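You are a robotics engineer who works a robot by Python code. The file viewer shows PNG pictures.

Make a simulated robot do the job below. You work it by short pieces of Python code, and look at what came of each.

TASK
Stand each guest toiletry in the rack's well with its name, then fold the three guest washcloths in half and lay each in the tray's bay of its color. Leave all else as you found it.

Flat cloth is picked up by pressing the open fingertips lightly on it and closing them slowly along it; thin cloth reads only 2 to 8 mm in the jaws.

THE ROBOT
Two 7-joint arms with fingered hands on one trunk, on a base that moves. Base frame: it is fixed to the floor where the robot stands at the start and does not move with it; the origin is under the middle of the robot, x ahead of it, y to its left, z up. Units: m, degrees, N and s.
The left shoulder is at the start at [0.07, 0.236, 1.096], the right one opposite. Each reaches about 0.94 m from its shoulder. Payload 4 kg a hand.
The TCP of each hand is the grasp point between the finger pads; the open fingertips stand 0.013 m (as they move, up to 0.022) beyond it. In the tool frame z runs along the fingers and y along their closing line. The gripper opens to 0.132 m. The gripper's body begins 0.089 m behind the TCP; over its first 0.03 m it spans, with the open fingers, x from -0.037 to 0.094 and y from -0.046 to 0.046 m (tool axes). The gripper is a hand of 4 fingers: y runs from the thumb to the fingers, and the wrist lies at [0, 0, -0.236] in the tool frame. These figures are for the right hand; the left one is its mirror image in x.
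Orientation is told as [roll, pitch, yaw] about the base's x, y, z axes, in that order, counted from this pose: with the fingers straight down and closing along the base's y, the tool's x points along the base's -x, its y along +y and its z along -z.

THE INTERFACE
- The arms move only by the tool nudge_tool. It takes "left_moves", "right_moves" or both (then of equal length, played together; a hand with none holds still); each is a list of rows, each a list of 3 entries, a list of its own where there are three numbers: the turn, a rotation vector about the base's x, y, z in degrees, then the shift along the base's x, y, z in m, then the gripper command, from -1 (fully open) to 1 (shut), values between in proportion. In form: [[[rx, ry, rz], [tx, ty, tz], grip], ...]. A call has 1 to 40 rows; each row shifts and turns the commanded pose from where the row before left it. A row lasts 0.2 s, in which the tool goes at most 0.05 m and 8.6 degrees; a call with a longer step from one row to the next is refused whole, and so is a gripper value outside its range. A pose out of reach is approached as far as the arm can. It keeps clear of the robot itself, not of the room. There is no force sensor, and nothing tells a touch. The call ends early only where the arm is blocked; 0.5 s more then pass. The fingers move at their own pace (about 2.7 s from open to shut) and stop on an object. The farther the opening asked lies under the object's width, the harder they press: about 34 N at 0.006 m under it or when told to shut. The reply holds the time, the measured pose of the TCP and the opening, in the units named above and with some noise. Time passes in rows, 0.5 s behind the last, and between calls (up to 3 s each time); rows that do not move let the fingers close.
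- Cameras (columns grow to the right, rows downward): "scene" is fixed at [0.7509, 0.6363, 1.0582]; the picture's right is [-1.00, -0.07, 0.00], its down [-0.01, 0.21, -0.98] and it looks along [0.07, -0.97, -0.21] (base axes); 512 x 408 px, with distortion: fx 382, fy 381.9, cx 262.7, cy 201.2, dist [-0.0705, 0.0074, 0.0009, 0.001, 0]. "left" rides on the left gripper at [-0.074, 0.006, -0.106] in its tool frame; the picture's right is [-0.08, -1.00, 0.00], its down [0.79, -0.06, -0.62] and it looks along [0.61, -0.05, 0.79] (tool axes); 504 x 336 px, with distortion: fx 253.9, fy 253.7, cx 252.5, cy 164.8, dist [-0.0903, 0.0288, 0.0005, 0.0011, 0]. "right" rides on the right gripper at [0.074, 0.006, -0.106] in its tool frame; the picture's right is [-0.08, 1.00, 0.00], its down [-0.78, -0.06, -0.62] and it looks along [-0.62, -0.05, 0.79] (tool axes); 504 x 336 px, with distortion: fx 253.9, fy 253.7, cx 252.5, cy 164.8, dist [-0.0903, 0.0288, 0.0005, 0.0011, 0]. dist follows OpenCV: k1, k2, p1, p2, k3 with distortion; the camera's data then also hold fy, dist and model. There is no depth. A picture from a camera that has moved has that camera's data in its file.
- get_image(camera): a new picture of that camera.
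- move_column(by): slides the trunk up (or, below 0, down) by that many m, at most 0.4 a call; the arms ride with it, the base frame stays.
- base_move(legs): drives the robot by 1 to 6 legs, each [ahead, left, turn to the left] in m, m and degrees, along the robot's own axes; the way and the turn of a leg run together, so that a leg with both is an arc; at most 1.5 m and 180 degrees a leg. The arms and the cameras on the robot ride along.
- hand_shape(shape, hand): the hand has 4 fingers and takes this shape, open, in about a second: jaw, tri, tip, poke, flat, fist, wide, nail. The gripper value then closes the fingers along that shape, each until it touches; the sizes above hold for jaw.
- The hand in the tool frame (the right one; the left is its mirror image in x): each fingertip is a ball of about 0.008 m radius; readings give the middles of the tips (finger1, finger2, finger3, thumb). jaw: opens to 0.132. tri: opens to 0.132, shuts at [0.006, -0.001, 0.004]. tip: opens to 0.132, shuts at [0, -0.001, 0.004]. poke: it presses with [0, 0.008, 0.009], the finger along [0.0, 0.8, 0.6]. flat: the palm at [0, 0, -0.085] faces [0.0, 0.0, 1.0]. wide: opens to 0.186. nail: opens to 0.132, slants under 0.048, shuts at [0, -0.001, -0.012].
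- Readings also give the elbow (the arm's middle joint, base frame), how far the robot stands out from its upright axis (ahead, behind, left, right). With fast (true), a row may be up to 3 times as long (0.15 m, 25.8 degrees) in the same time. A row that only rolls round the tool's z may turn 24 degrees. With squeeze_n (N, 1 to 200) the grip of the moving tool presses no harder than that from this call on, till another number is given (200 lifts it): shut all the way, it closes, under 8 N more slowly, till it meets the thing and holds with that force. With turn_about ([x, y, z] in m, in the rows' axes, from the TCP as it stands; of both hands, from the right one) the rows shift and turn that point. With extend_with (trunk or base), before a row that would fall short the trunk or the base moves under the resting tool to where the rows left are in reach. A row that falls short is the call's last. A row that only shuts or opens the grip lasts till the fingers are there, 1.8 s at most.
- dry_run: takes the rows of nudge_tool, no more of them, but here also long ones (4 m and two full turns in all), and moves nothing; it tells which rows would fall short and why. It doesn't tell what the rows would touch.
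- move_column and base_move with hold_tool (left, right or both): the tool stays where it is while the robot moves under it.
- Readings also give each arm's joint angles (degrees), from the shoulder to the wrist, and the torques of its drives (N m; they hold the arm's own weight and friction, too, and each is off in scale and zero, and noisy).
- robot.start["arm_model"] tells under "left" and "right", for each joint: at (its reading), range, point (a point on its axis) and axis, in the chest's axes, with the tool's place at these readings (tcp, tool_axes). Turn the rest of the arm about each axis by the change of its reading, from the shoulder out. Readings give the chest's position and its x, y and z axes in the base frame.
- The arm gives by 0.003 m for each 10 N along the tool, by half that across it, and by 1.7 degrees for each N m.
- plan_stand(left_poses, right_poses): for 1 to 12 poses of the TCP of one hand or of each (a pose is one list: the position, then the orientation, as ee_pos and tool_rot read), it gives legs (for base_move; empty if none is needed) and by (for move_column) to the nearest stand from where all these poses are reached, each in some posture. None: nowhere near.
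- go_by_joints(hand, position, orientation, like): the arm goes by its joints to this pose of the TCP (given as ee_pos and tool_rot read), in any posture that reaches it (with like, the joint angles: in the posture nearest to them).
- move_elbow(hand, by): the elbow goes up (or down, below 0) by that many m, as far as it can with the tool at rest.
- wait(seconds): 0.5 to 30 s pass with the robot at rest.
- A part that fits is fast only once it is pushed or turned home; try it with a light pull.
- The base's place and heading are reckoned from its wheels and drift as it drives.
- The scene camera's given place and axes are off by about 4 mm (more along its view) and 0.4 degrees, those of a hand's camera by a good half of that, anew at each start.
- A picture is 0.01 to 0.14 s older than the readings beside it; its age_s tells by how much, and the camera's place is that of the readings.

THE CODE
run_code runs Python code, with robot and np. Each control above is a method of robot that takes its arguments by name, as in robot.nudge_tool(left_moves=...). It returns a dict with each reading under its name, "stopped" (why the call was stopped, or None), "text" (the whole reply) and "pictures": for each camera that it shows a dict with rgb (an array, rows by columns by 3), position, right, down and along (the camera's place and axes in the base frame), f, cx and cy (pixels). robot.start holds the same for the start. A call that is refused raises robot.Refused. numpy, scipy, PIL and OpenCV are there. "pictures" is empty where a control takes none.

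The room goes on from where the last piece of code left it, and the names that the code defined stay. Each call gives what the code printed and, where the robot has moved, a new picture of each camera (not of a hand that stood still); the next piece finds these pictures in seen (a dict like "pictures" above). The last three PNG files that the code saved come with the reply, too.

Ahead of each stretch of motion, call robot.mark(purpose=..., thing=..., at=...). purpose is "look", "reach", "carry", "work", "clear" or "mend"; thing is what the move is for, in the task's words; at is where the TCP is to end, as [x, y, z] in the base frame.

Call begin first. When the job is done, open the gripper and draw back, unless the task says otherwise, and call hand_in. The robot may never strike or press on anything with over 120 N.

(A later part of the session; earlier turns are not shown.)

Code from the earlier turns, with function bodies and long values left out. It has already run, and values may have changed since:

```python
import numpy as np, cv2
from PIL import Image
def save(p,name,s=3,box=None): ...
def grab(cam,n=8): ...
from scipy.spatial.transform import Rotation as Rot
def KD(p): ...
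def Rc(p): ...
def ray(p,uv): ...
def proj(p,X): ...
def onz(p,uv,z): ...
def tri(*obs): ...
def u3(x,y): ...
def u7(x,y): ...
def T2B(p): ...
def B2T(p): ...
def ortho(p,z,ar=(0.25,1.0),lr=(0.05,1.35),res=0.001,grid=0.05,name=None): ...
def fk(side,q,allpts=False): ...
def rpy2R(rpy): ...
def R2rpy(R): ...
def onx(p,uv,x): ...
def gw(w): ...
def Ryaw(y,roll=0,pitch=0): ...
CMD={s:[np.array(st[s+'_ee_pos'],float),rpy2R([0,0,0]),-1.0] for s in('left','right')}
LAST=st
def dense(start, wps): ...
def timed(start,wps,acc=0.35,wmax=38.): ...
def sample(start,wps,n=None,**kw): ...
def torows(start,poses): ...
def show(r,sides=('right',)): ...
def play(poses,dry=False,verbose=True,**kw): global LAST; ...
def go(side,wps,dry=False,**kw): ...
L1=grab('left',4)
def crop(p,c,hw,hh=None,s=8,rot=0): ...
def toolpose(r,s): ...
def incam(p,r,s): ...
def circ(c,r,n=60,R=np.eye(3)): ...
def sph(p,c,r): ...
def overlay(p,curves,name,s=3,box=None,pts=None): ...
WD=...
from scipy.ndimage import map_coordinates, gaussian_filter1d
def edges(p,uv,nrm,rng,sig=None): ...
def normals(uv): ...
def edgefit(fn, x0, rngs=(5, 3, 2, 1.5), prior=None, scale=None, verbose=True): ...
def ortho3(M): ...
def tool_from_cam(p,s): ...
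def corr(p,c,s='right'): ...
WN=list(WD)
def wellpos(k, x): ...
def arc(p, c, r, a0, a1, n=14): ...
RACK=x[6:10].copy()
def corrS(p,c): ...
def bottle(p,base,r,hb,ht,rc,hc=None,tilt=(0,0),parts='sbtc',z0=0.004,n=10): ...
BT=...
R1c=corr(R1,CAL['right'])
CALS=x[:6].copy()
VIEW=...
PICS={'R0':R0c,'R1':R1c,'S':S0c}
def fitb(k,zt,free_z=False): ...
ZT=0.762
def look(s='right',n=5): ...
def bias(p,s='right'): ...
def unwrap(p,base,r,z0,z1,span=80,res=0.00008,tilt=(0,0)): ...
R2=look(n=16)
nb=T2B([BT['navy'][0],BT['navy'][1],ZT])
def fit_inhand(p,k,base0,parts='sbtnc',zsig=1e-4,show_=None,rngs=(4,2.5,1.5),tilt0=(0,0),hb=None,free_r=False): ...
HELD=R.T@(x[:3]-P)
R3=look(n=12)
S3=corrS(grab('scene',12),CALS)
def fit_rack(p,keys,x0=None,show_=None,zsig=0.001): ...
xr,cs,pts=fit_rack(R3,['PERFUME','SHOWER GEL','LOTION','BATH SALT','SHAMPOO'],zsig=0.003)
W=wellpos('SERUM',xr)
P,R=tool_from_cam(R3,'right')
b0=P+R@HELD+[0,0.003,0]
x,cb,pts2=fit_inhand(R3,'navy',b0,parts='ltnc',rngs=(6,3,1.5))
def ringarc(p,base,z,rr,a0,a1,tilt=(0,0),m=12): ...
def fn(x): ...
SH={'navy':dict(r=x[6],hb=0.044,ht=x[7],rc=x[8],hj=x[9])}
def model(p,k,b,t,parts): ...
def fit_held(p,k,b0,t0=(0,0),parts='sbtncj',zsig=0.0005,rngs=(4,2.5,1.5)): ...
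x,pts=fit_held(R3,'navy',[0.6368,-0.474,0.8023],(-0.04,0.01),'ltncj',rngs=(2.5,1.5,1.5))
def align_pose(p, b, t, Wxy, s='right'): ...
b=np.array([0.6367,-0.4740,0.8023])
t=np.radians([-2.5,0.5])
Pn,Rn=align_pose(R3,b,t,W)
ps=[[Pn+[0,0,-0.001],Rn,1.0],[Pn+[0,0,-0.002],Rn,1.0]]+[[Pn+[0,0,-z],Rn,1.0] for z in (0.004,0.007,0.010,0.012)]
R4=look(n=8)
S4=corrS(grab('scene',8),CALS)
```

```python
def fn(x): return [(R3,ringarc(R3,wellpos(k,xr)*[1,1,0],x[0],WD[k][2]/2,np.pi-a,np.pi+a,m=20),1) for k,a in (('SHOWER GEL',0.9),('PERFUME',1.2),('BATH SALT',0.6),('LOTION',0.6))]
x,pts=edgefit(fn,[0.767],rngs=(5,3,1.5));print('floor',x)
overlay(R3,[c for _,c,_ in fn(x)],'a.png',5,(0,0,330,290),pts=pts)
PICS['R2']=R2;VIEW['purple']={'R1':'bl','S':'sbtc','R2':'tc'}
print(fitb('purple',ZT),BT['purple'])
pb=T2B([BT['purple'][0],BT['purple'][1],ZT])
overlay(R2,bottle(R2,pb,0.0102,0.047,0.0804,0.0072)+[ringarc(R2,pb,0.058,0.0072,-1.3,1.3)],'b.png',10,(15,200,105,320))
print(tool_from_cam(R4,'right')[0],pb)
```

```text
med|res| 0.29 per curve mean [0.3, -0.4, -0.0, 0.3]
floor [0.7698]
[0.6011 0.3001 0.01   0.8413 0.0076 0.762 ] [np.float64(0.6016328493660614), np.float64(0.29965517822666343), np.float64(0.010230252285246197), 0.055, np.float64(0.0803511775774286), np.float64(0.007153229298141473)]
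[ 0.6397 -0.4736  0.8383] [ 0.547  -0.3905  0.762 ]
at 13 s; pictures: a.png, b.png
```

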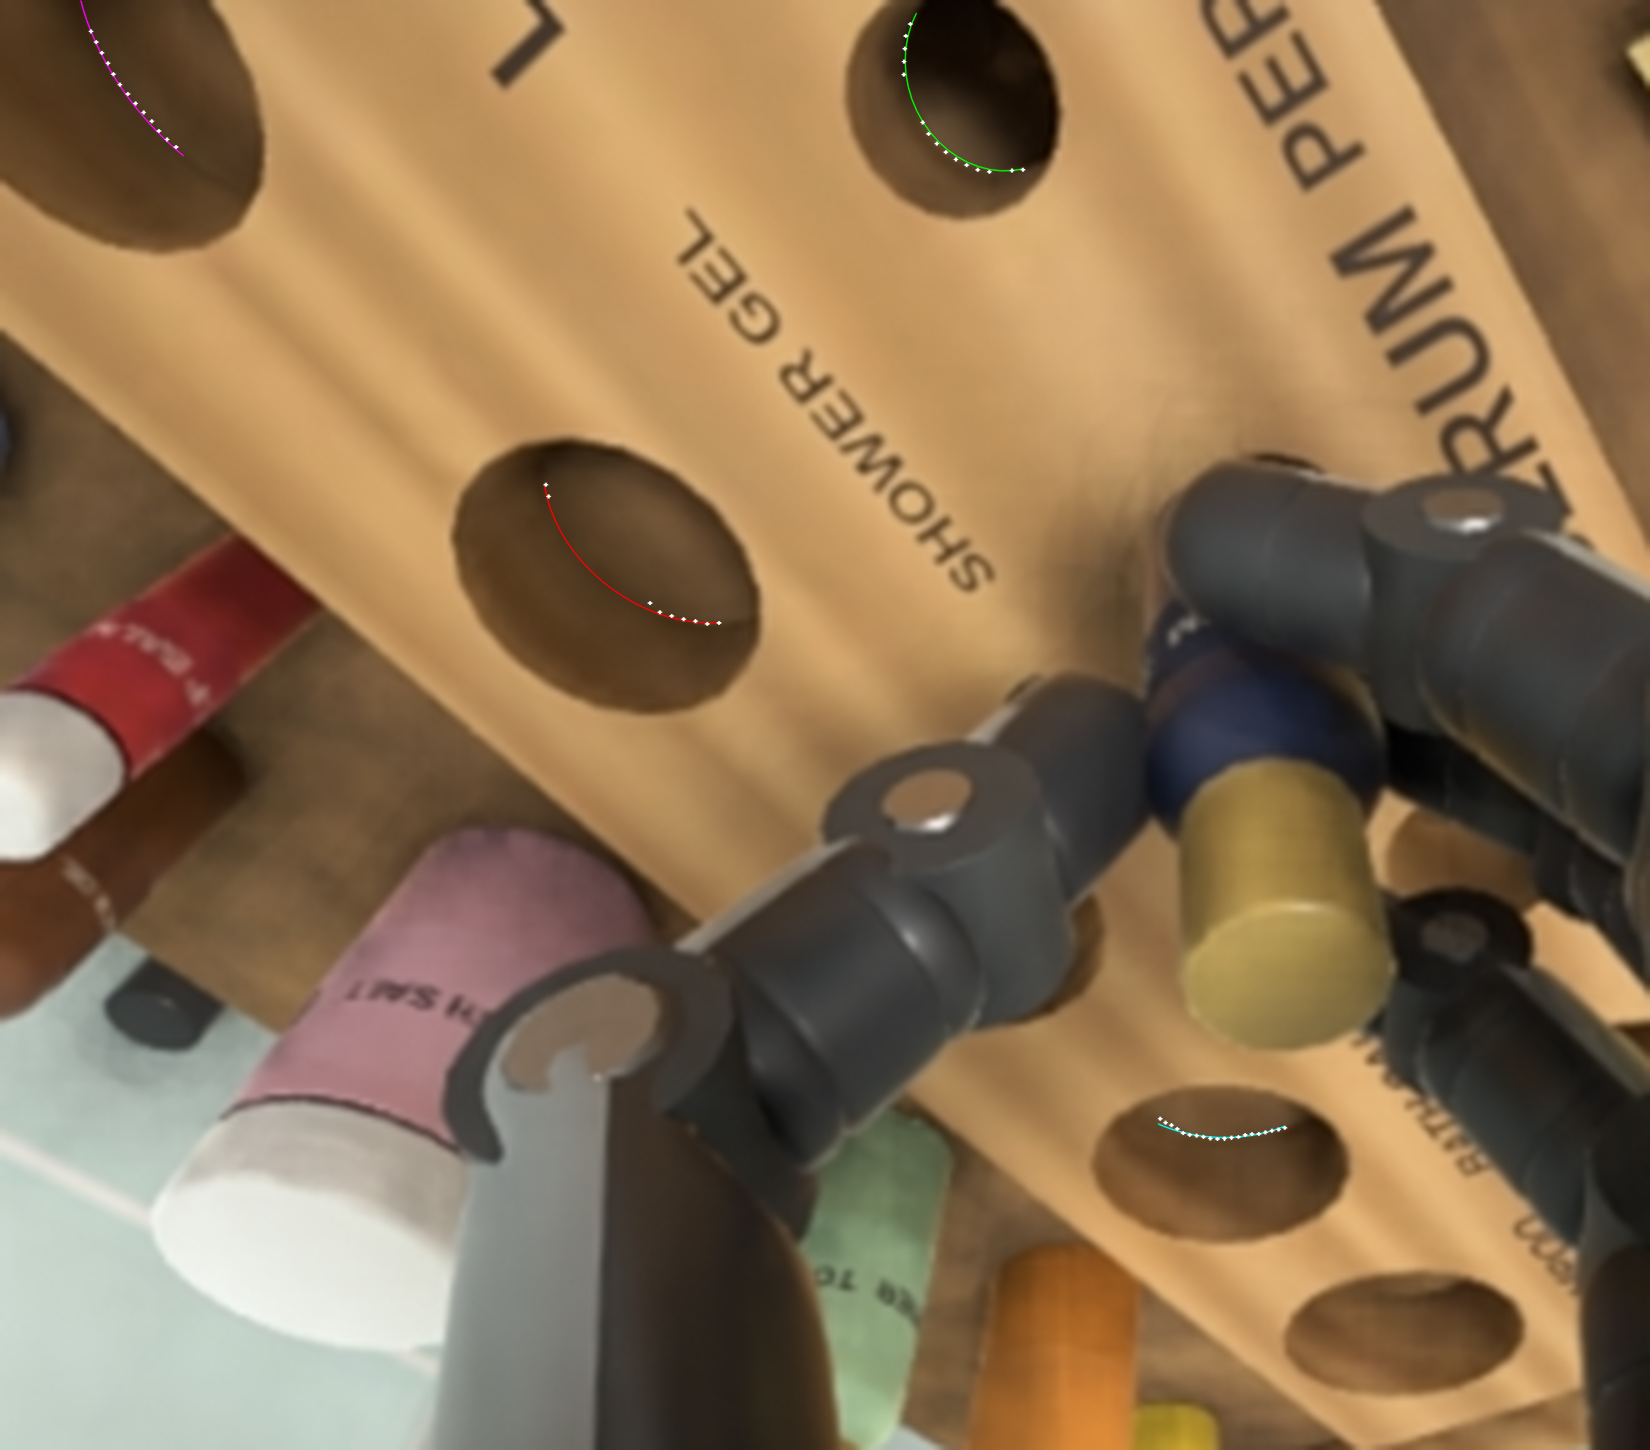

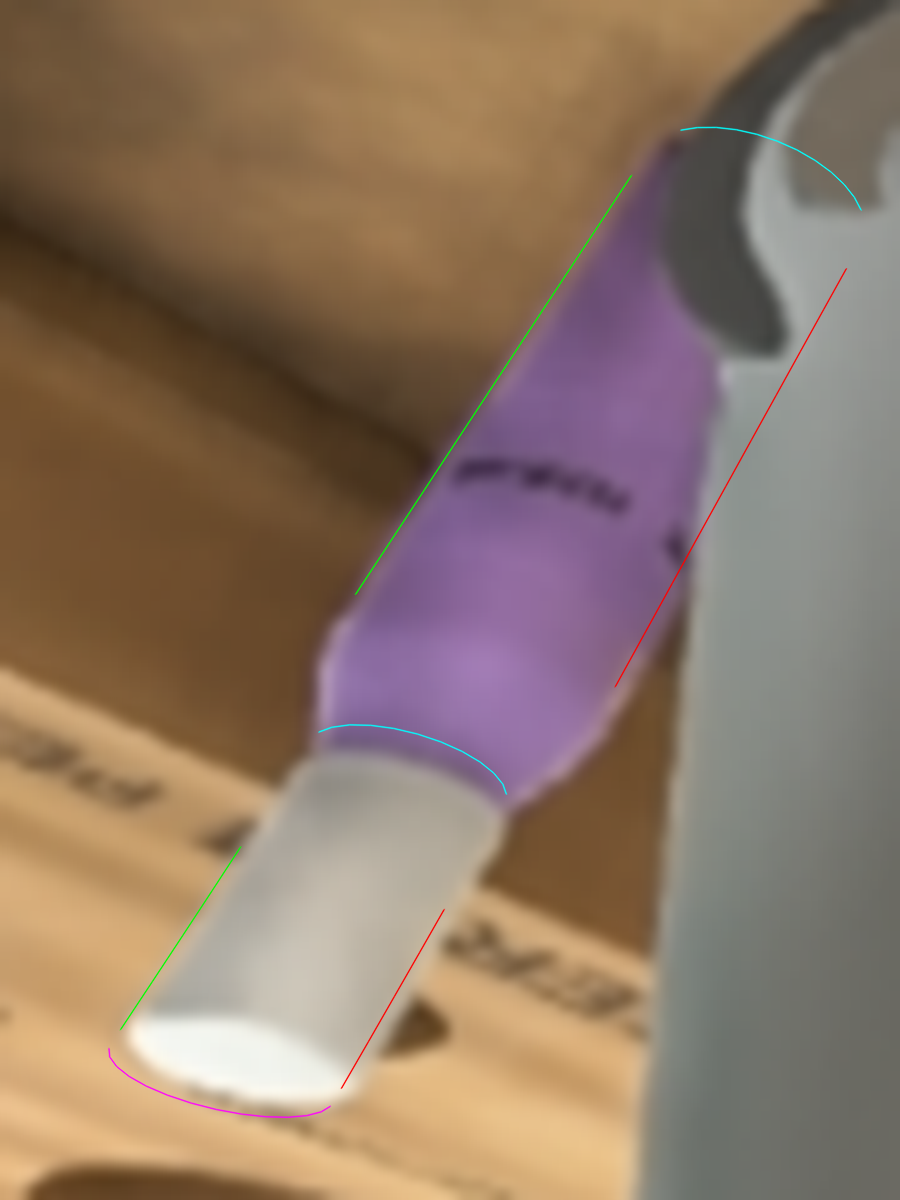

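```python
ZF=0.770
def lower_release(dz,w,s='right'):
    ps=sample(CMD[s],[dict(p=CMD[s][0]+[0,0,-dz],v=0.04)])
    ps+=[[ps[-1][0],ps[-1][1],ps[-1][2]],[ps[-1][0],ps[-1][1],gw(w)]]
    return play({s:ps},verbose=False)
r=lower_release(0.021,0.044);show(r)
BT['purple'][:2]=[0.6011,0.3001];pb=T2B([0.6011,0.3001,ZT])
robot.mark(purpose='reach',thing='perfume',at=[pb[0],pb[1],0.808])
p0=CMD['right'][0]; Rp=Ryaw(-20)
r=go('right',[dict(p=[p0[0],p0[1],0.895],v=0.12,b=0.025),dict(p=[pb[0],pb[1],0.895],R=Rp,g=gw(0.04),b=0.02),dict(p=[pb[0],pb[1],0.866],v=0.1)])
R5=look(n=8);print(bias(R5))
SH['purple']=dict(r=0.0102,hb=0.044,ht=0.0795,rc=0.0074,hj=0.060)
def fit_stand(p,k,b0,parts='sbtcj',free=True,rngs=(5,3,1.5),z=None):
    s=SH[k]; s0=dict(s); z=ZT if z is None else z
    def fn(x):
        s.update(r=x[2],ht=x[3],rc=x[4],hj=x[5]); return [(p,c,1) for c in model(p,k,[x[0],x[1],z],(0,0),parts)]
    x0=np.r_[b0[:2],s['r'],s['ht'],s['rc'],s['hj']]
    x,pts=edgefit(fn,x0,rngs=rngs,prior=lambda x:(x[2:]-x0[2:])/(np.array([0.0005,0.0005,0.0005,0.002]) if free else 1e-4))
    fn(x); return np.r_[x[:2],z],pts
b,pts=fit_stand(R5,'purple',pb);print(b,pb,SH['purple'])
overlay(R5,model(R5,'purple',b,(0,0),'sbtcj'),'a.png',10,(200,50,305,170),pts=pts)
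```

```text
t 15.6 stopped None
right pos [ 0.6384 -0.4713  0.8172] T [0.7158 0.3424 0.8172] rot [2.3, -0.5, 0.0] w 0.0453 err [-0.0007  0.0014  0.0021] 
  q [-65.9, 142.9, 36.1, 57.2, -64.7, 38.4, 19.7] tau [22.05, 5.72, 3.74, -4.91, 0.14, 0.07, 0.07] elbow [0.3451, -0.4299, 1.1909] 
  tips [[0.0232, 0.0298, 0.005], [0.0002, 0.0309, 0.0053], [-0.0227, 0.0293, 0.0053], [0.0002, -0.0331, 0.0037]]
t 18.0 stopped None
right pos [ 0.5457 -0.3871  0.8661] T [0.598  0.3001 0.8661] rot [-0.1, 0.3, -20.3] w 0.0399 err [-0.0015  0.0028  0.0001] 
  q [-47.7, 133.5, 38.7, 94.6, -70.2, 26.1, 59.9] tau [18.23, 7.5, 6.2, -3.48, 0.19, -0.03, 0.02] elbow [0.2764, -0.4753, 1.2462] 
  tips [[0.0224, 0.0281, 0.0045], [-0.0001, 0.0278, 0.005], [-0.0235, 0.0276, 0.0046], [-0.0003, -0.0282, 0.003]]
(array([-0.001 ,  0.0013,  0.0014]), array([0.0439, 0.2873, 0.0359]))
med|res| 0.11 per curve mean [0.3, -0.1, 0.1, 0.1, 0.1, -0.3, 0.0]
[ 0.5486 -0.3897  0.762 ] [ 0.5472 -0.3899  0.762 ] {'r': np.float64(0.010511598560842666), 'hb': 0.044, 'ht': np.float64(0.07934442207641684), 'rc': np.float64(0.007486478161879886), 'hj': np.float64(0.060402718130772706)}
at 18 s; pictures: scene, right, a.png
```

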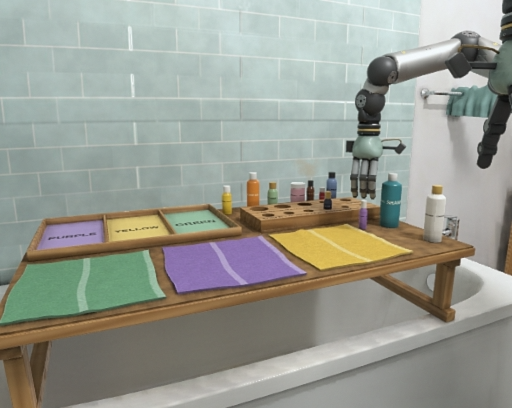

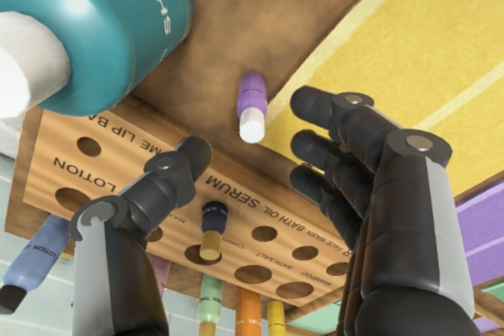

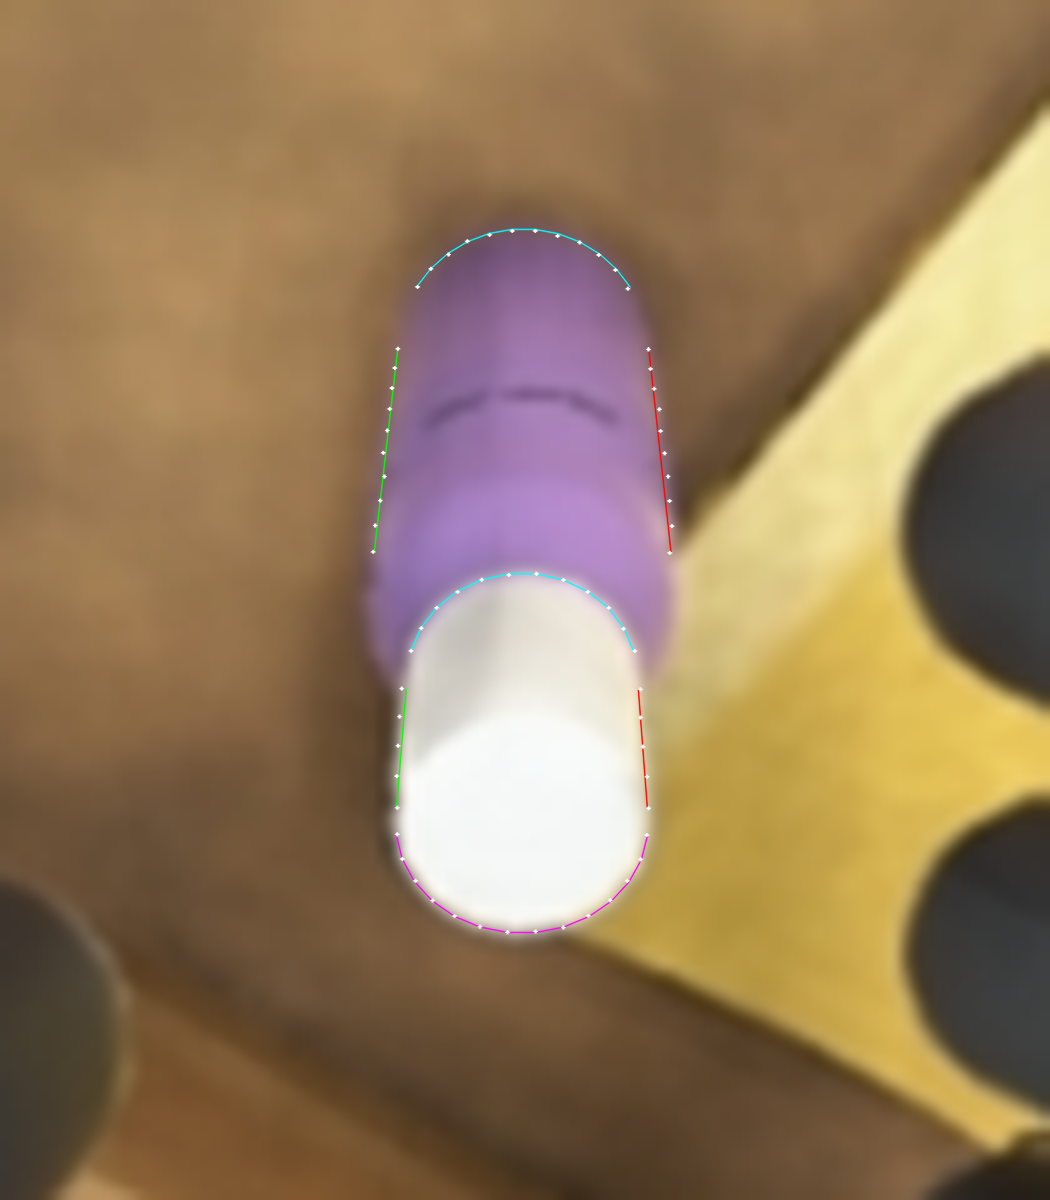

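```python
def grasp(p,b,z,w,sq=10,s='right',R=None):
    d=bias(p,s)[0]; tgt=np.r_[b[:2],z]-d
    wp=[dict(p=np.r_[tgt[:2],CMD[s][0][2]-0.012],v=0.08,b=0.01),dict(p=tgt,v=0.08)]
    if R is not None: wp[0]['R']=R
    ps=sample(CMD[s],wp); ps+=[[ps[-1][0],ps[-1][1],ps[-1][2]],[ps[-1][0],ps[-1][1],gw(w)],[ps[-1][0],ps[-1][1],gw(w)]]
    return play({s:ps},squeeze_n=sq)
r=grasp(R5,b,0.809,0.016)
R6=look(n=10);print(bias(R6))
x,pts=fit_held(R6,'purple',b,parts='sbtcj',zsig=1e-4);print(x,np.degrees(x[3:]))
P,R=tool_from_cam(R6,'right');HELD=R.T@(x[:3]-P);print(HELD)
overlay(R6,model(R6,'purple',x[:3],x[3:],'sbtcj'),'a.png',9,(195,80,310,220),pts=pts)
Image.fromarray(np.hstack([unwrap(R6,x[:3],0.0105,0.022,0.04,res=0.00004),unwrap(R2,b,0.0105,0.022,0.04,res=0.00004)])).save('b.png')
```

```text
t 21.3 stopped None
right pos [ 0.548  -0.3881  0.8113] T [0.5999 0.3017 0.8113] rot [0.1, 0.0, -20.1] w 0.0158 err [-0.0016  0.0029  0.0037] 
  q [-53.8, 133.0, 37.7, 94.5, -64.0, 21.7, 61.6] tau [18.25, 6.99, 5.83, -3.24, 0.02, 0.05, 0.06] elbow [0.2895, -0.4777, 1.2255] 
  tips [[0.0227, 0.0111, 0.0034], [-0.0007, 0.0178, 0.0056], [-0.0228, 0.0098, 0.0033], [0.0001, -0.0159, 0.0032]]
(array([-0.0015,  0.0027,  0.0031]), array([ 0.2013, -0.0576,  0.0636]))
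med|res| 0.44 per curve mean [0.2, 0.2, 0.0, -0.1, 0.0, -0.5, -0.4]
[ 0.5463 -0.3898  0.762  -0.0358  0.0254] [-2.0494  1.4578]
[ 0.0011 -0.0022  0.0487]
at 21 s; pictures: scene, right, a.png, b.png
```

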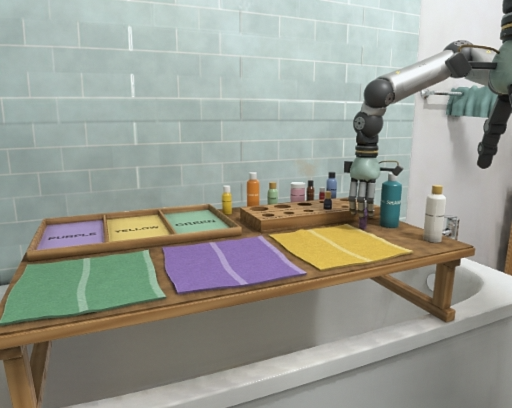

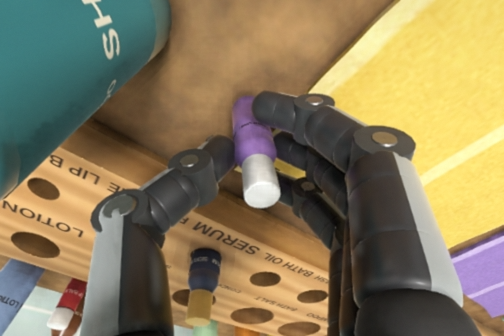

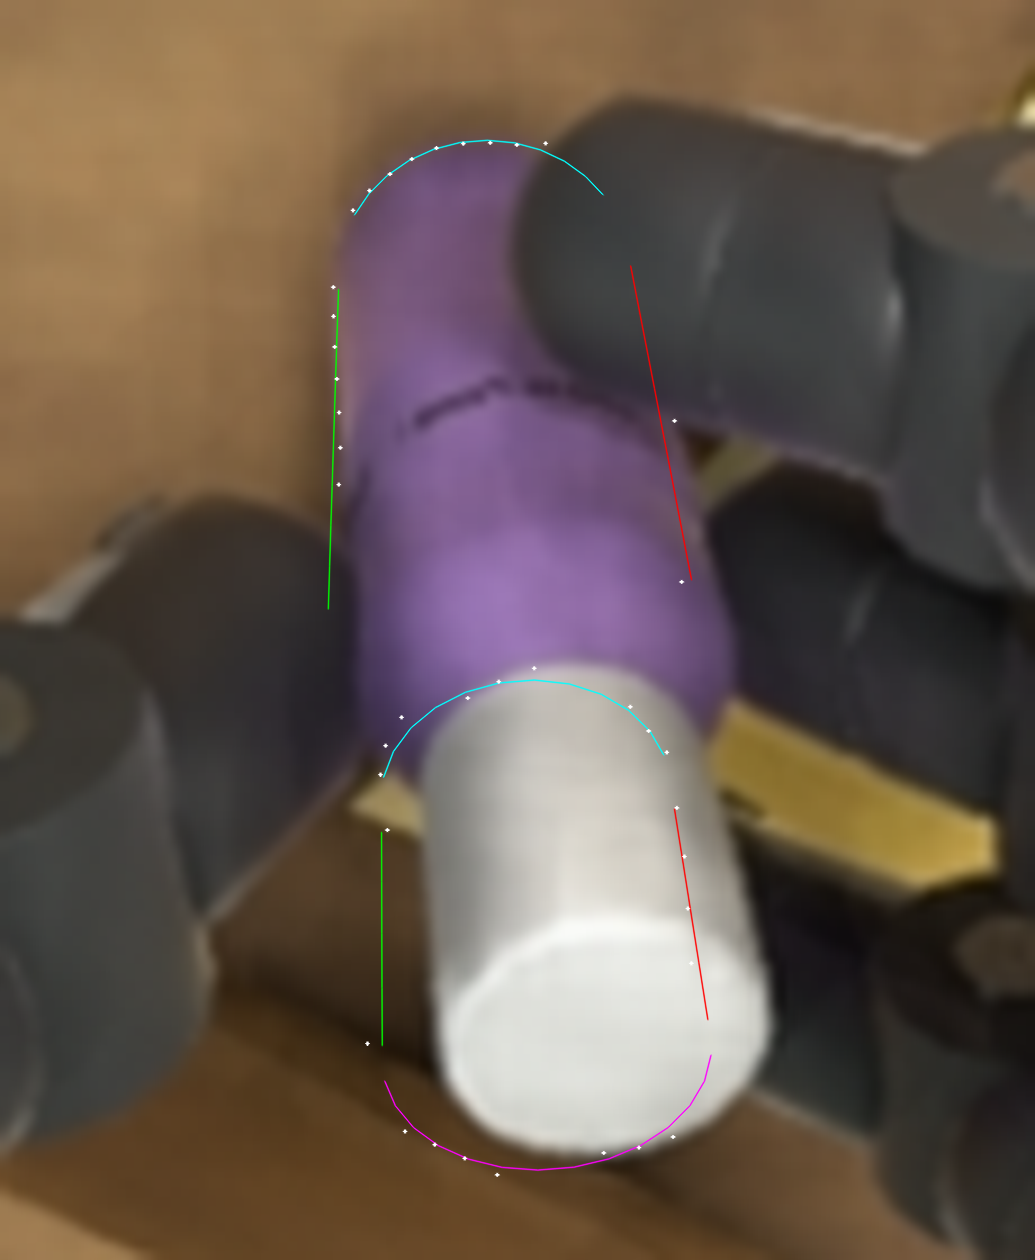

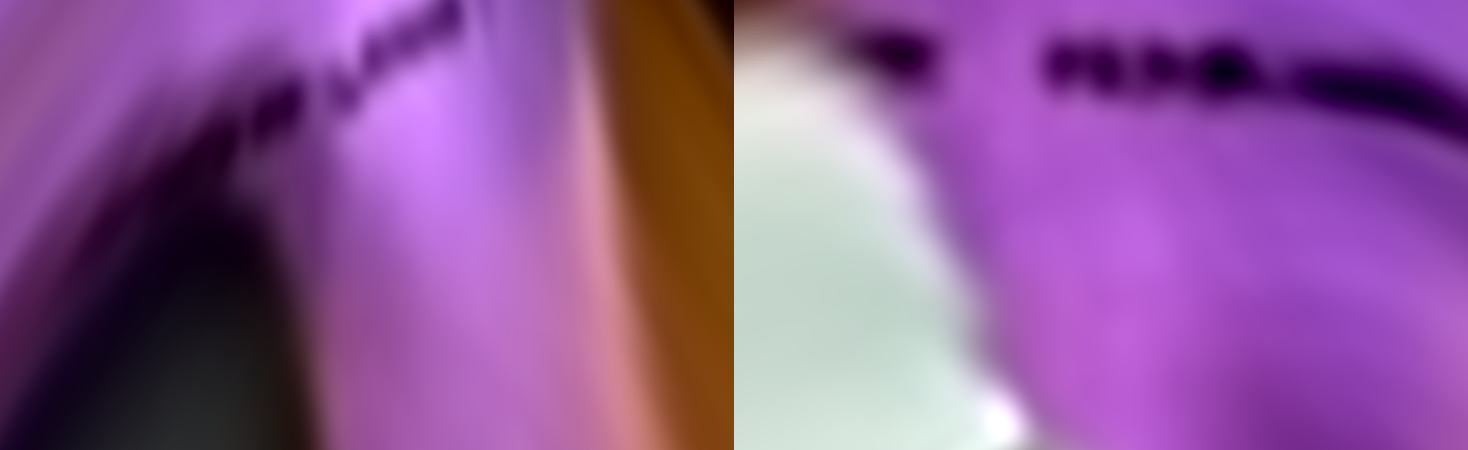

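```python
def score(p,cs):
    sc=[]
    for c in cs:
        uv=proj(p,c); n=normals(uv); im=p['rgbf']
        f=lambda q:np.stack([map_coordinates(im[...,k],[q[:,1],q[:,0]],order=1,mode='nearest') for k in range(3)],-1)
        sc.append(np.minimum(np.linalg.norm(f(uv+0.9*n)-f(uv-0.9*n),axis=1),50))
    return np.concatenate(sc).mean()
def fit_held2(p,k,b0,t0=(0,0),parts='sbtcj',zsig=1e-4,s='right'):
    P,R=tool_from_cam(p,s); ex=R[:,0]*[1,1,0];ey=R[:,1]*[1,1,0]; ht=SH[k]['ht']; b0=np.array(b0,float)
    top0=np.array([t0[1],-t0[0],0])*ht
    def par(db,dt):
        b=b0+db[0]*ex+db[1]*ey; v=(top0+b0+dt[0]*ex+dt[1]*ey-b)/ht; return b,np.array([-v[1],v[0]])
    G=[(i,j) for i in np.arange(-0.004,0.0041,0.001) for j in np.arange(-0.006,0.0061,0.001)]
    dt=max(G,key=lambda g:score(p,model(p,k,*par((0,0),g),'tc')))
    db=max(G,key=lambda g:score(p,model(p,k,*par(g,dt),parts)))
    b,t=par(db,dt)
    return fit_held(p,k,b,t,parts,zsig,rngs=(2,1.5,1.2))
x,pts=fit_held2(R6,'purple',b);print(x,np.degrees(x[3:]))
overlay(R6,model(R6,'purple',x[:3],x[3:],'sbtcj'),'a.png',7,(195,80,310,220),pts=pts)
def held_from(p,x,s='right'):
    P,R=tool_from_cam(p,s); return R.T@(x[:3]-P), R.T@Rot.from_rotvec([x[3],x[4],0]).apply([0,0,1])
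def pose_for(H,foot,yaw):
    R=Ryaw(yaw); a=R@H[1]; ax=np.cross(a,[0,0,1]); R=Rot.from_rotvec(ax).as_matrix()@R
    return np.array(foot)-R@H[0],R
def carry(p,H,well,yaw,zfoot,gap=0.007,s='right',dry=False,via=None):
    W=wellpos(well,RACK); Pt,Rt=pose_for(H,W+[0,0,gap],yaw); d=np.array([0,0,bias(p,s)[0][2]])
    p0=CMD[s][0]; zc=zfoot+H[0][2]-d[2]
    wp=[dict(p=[p0[0],p0[1],p0[2]+0.02],v=0.1,b=0.0),dict(p=[p0[0],p0[1],zc],v=0.15,b=0.03)]
    for v_ in via or []: wp.append(dict(p=np.r_[v_[:2],zc],b=0.06))
    wp+=[dict(p=np.r_[Pt[:2],zc],R=Rt,b=0.025),dict(p=Pt-d,v=0.08)]
    if not dry: robot.mark(purpose='carry',thing=well.lower(),at=list(Pt-[0,0,gap+0.027]))
    return go(s,wp,dry)
def measure(k,H,well,keys,parts='sbtcj',box=(185,70,320,230),zs=7):
    global RACK
    p=look(n=8); xr,cs,pts=fit_rack(p,keys,zsig=0.002); print('rack',xr,'d',xr-RACK)
    W=wellpos(well,xr); P,R=tool_from_cam(p,'right'); a=R@H[1]
    x,pts2=fit_held2(p,k,P+R@H[0],(-a[1],a[0]),parts)
    print('foot-well mm',((x[:3]-W)*1000).round(1),'lean',np.degrees(x[3:]).round(1),'bias',bias(p))
    i1=overlay(p,model(p,k,x[:3],x[3:],'sbtcj')+[circ(W,WD[well][2]/2)],None,zs,box,pts=pts2)
    i2=overlay(p,[circ(wellpos(q,xr),WD[q][2]/2) for q in WN],'b.png',2.5)
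    Image.fromarray(i1).save('a.png')
    return p,x,W,xr
H=held_from(R6,x);print(H)
```

```text
med|res| 0.12 per curve mean [0.4, -0.1, 0.0, 0.1, 0.2, -0.1, 0.1]
[ 0.5463 -0.3903  0.762  -0.0789  0.0276] [-4.5212  1.5839]
(array([ 0.0009, -0.0027,  0.0487]), array([ 0.0012,  0.0871, -0.9962]))
at 21 s; pictures: a.png
```

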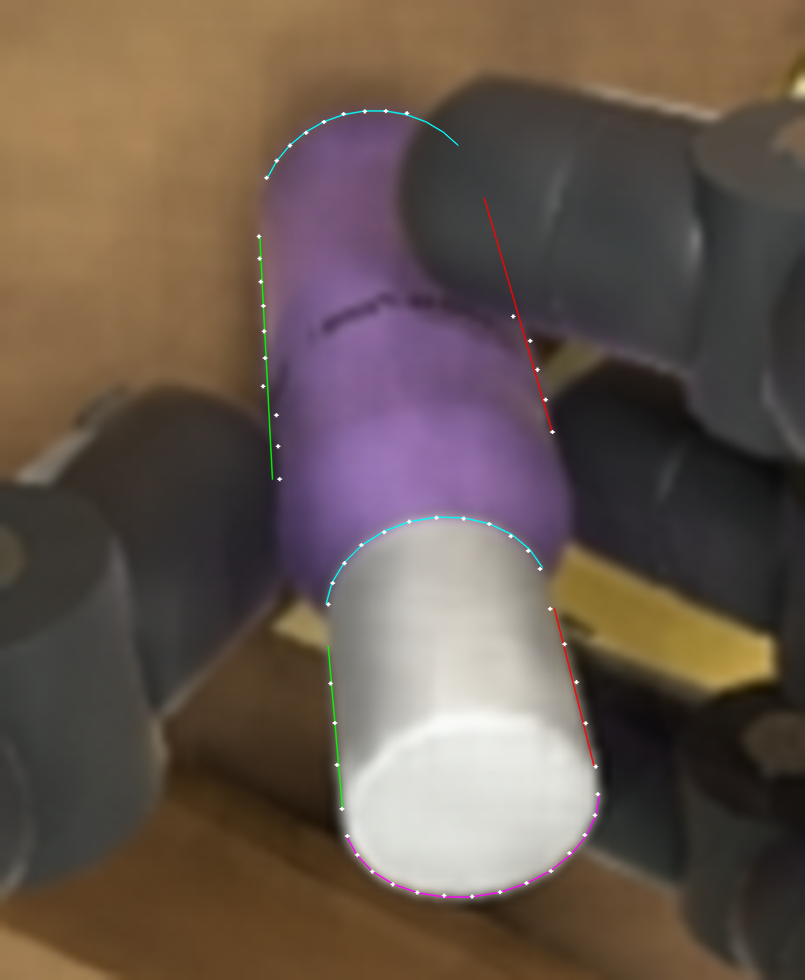

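```python
RACK=xr.copy()
r=carry(R6,H,'PERFUME',22,0.825)
p,x,W,xr=measure('purple',H,'PERFUME',['LIP BALM','SHOWER GEL','LOTION','CONDITIONER'])
```

```text
t 24.2 stopped None
right pos [ 0.5836 -0.5003  0.8516] T [0.7157 0.2804 0.8516] rot [5.0, 0.3, 22.2] w 0.0159 err [0.0004 0.0027 0.0015] 
  q [-52.9, 138.9, 22.3, 68.3, -60.9, 44.5, -1.0] tau [20.4, 8.27, 3.66, -5.49, 0.04, 0.18, 0.02] elbow [0.3025, -0.4554, 1.2347] 
  tips [[0.0224, 0.0122, 0.0046], [0.0003, 0.0168, 0.0067], [-0.0225, 0.0127, 0.0051], [0.0003, -0.0189, 0.0028]]
med|res| 0.19 per curve mean [-0.1, -0.0, -0.3, 0.0]
rack [ 0.7567  0.3732  0.7981 -0.0021] d [0.0005 0.0001 0.0006 0.0005]
med|res| 0.25 per curve mean [-0.1, -0.1, -0.0, 0.4, -0.1, 0.1, 0.4]
foot-well mm [0.2 2.2 4.6] lean [3.1 0.8] bias (array([0.001 , 0.0014, 0.0013]), array([-0.047 ,  0.1238,  0.2226]))
at 24 s; pictures: scene, right, b.png, a.png
```

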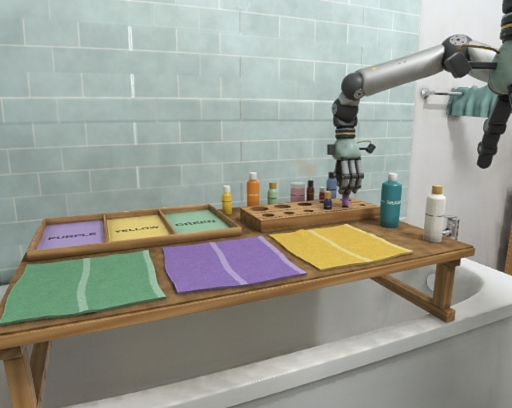

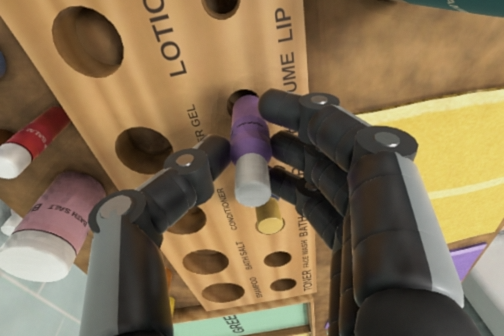

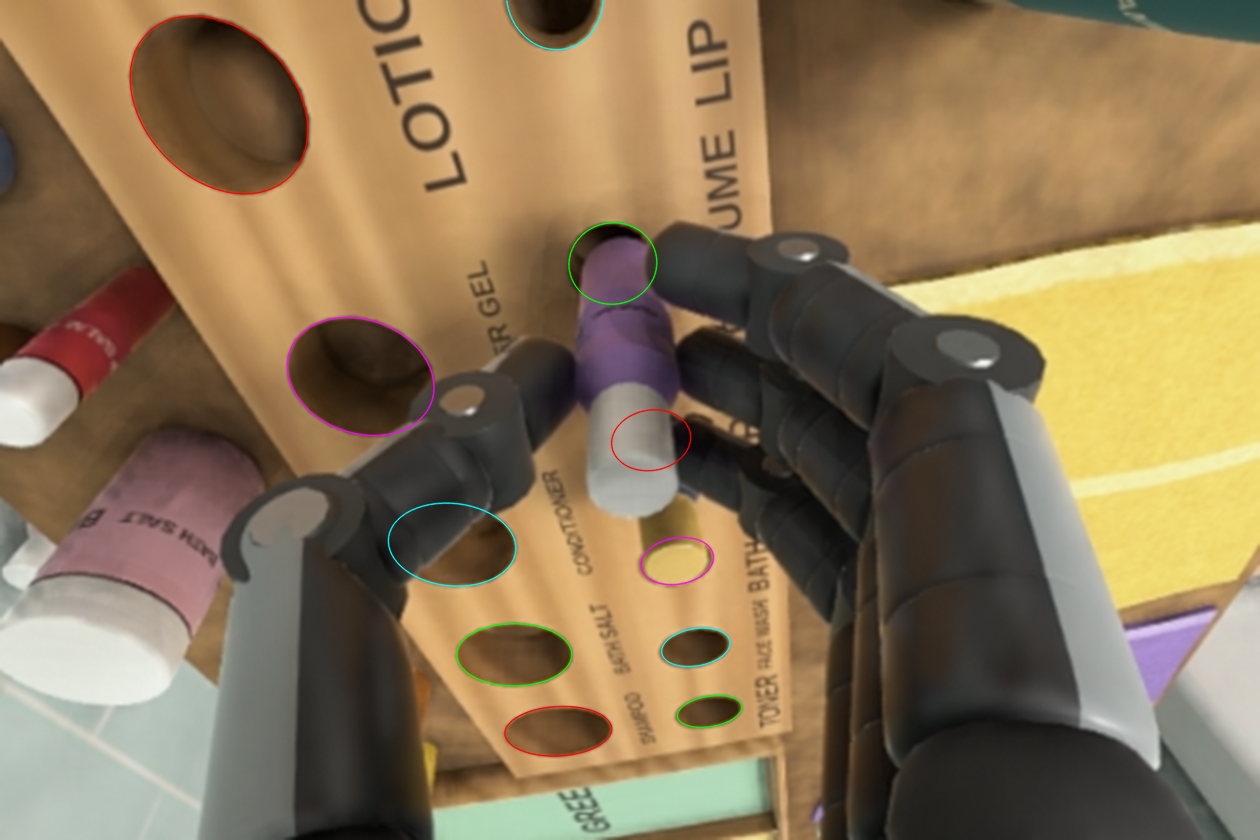

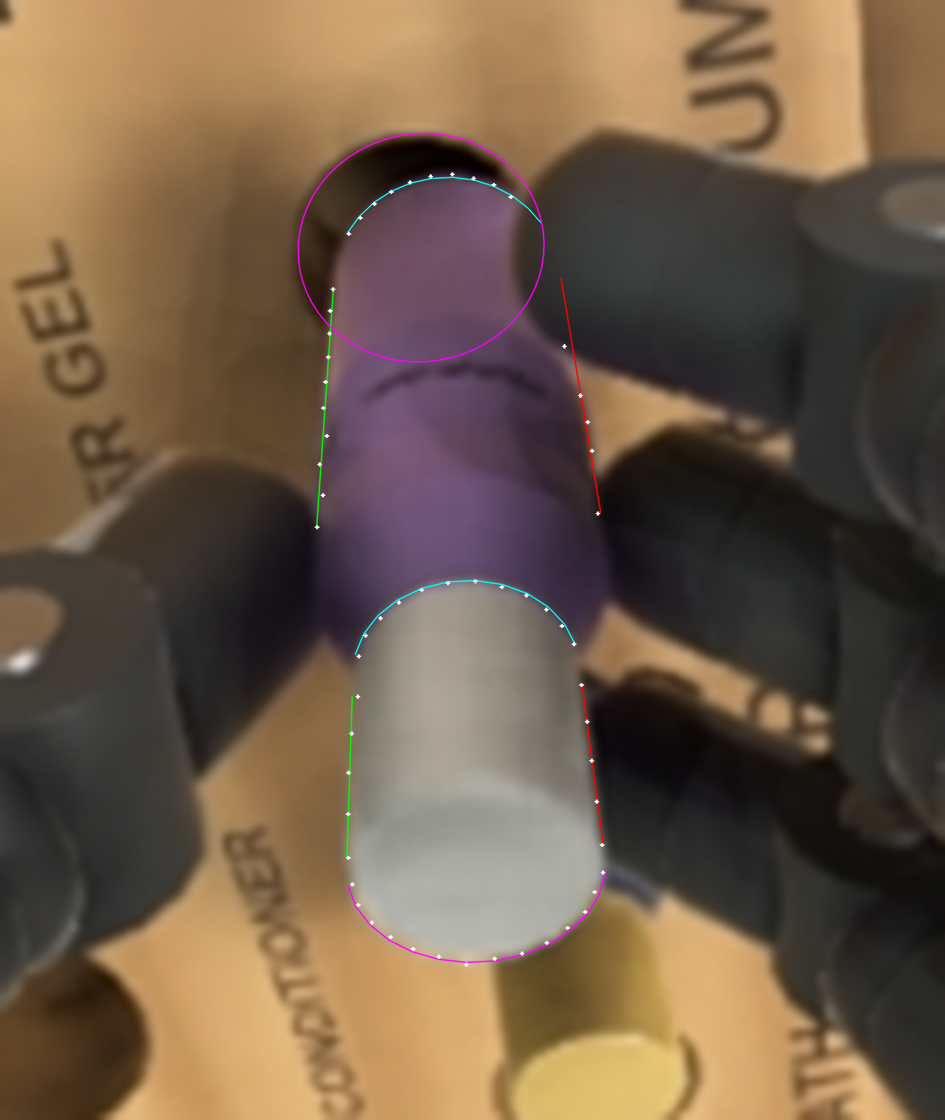

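```python
def enter(p,k,x,W,g=None,depth=0.006,s='right'):
    Pn,Rn=align_pose(p,x[:3],x[3:],W); g=CMD[s][2]; gap=x[2]-W[2]
    zs=[0.0005,0.001]+list(np.linspace(0.001,gap+depth,max(3,int(np.ceil((gap+depth)/0.0035)))+1)[1:])
    play({s:[[Pn+[0,0,-z],Rn,g] for z in zs]},verbose=False)
    q=look(n=6); H=held_from(p,x); P,R=tool_from_cam(q,s); a=R@H[1]; b=P+R@H[0]
    # slip test on the cap
    top0=proj(p,x[:3]+Rot.from_rotvec([x[3],x[4],0]).apply([0,0,SH[k]['ht']]))
    y,pts=fit_held2(q,k,b,(-a[1],a[0]),'stcj')
    top1=proj(q,y[:3]+Rot.from_rotvec([y[3],y[4],0]).apply([0,0,SH[k]['ht']]))
    print('cap moved px',(top1-top0).round(1),'foot-well mm',((b-W)*1000).round(1),'lean',np.degrees(y[3:]).round(1),'tau',LAST[s+'_joint torques'])
    overlay(q,model(q,k,y[:3],y[3:],'stcj')+[circ(W,SH[k]['r']+0.001)],'a.png',5,(175,60,330,260),pts=pts)
    return q,b,top1-top0
q,b,mv=enter(p,'purple',x,W)
if np.abs(mv).max()<2.5:
    r=lower_release(b[2]-ZF-0.0005,0.04);show(r)
```

```text
med|res| 0.21 per curve mean [0.4, -0.2, 0.2, -0.1, 0.0, 0.2]
cap moved px [-2.8 -1.4] foot-well mm [-0.2  0.7 -6.1] lean [ 2.1 -1.7] tau [19.41, 8.36, 4.3, -5.59, 0.16, -0.01, 0.09]
at 26 s; pictures: scene, right, a.png
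```

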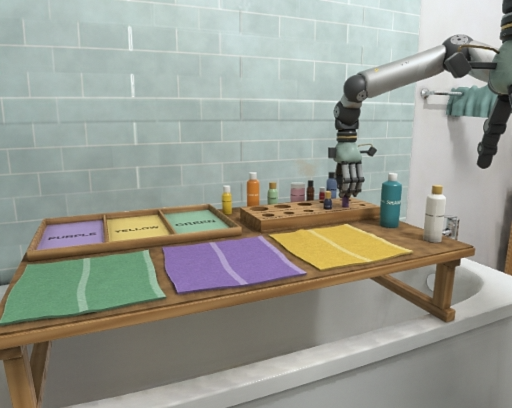

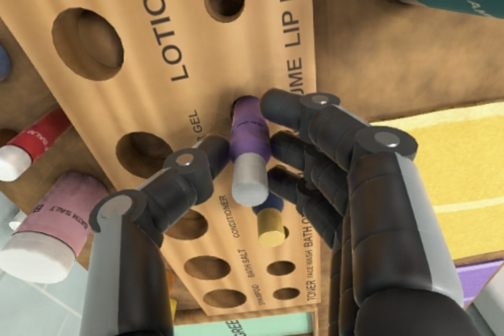

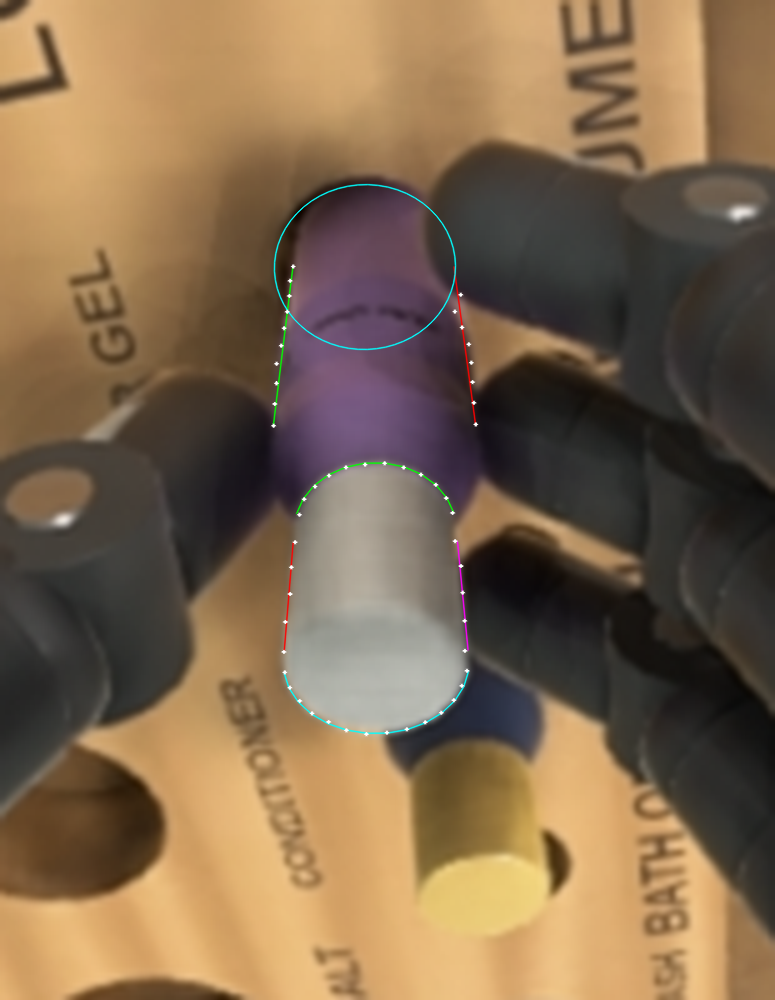

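```python
r=lower_release(b[2]-ZF-0.0005,0.04);show(r)
R7=look(n=4)
ims=[ortho(p_,0.0,(-0.6,0.6),(0.3,1.7),0.002,grid=0.1) for p_ in (R1c,R2,R5,R7)]
Image.fromarray(np.vstack([np.hstack(ims[:2]),np.hstack(ims[2:])])).save('a.png')
ortho(L1,0.0,(-1.2,0.6),(-0.8,0.9),0.002,grid=0.1,name='b.png');
```

```text
t 27.9 stopped None
right pos [ 0.5815 -0.4993  0.8191] T [0.7139 0.279  0.8191] rot [2.0, 0.4, 22.0] w 0.0396 err [-0.0009  0.0033  0.0011] 
  q [-54.7, 137.4, 23.6, 72.3, -58.1, 37.7, 2.8] tau [19.28, 8.43, 4.16, -4.97, 0.08, 0.07, 0.06] elbow [0.3039, -0.4613, 1.2263] 
  tips [[0.0226, 0.0278, 0.0043], [-0.0005, 0.0279, 0.0049], [-0.0229, 0.0273, 0.0046], [0.0005, -0.0292, 0.0025]]
at 28 s; pictures: scene, right, a.png, b.png
```

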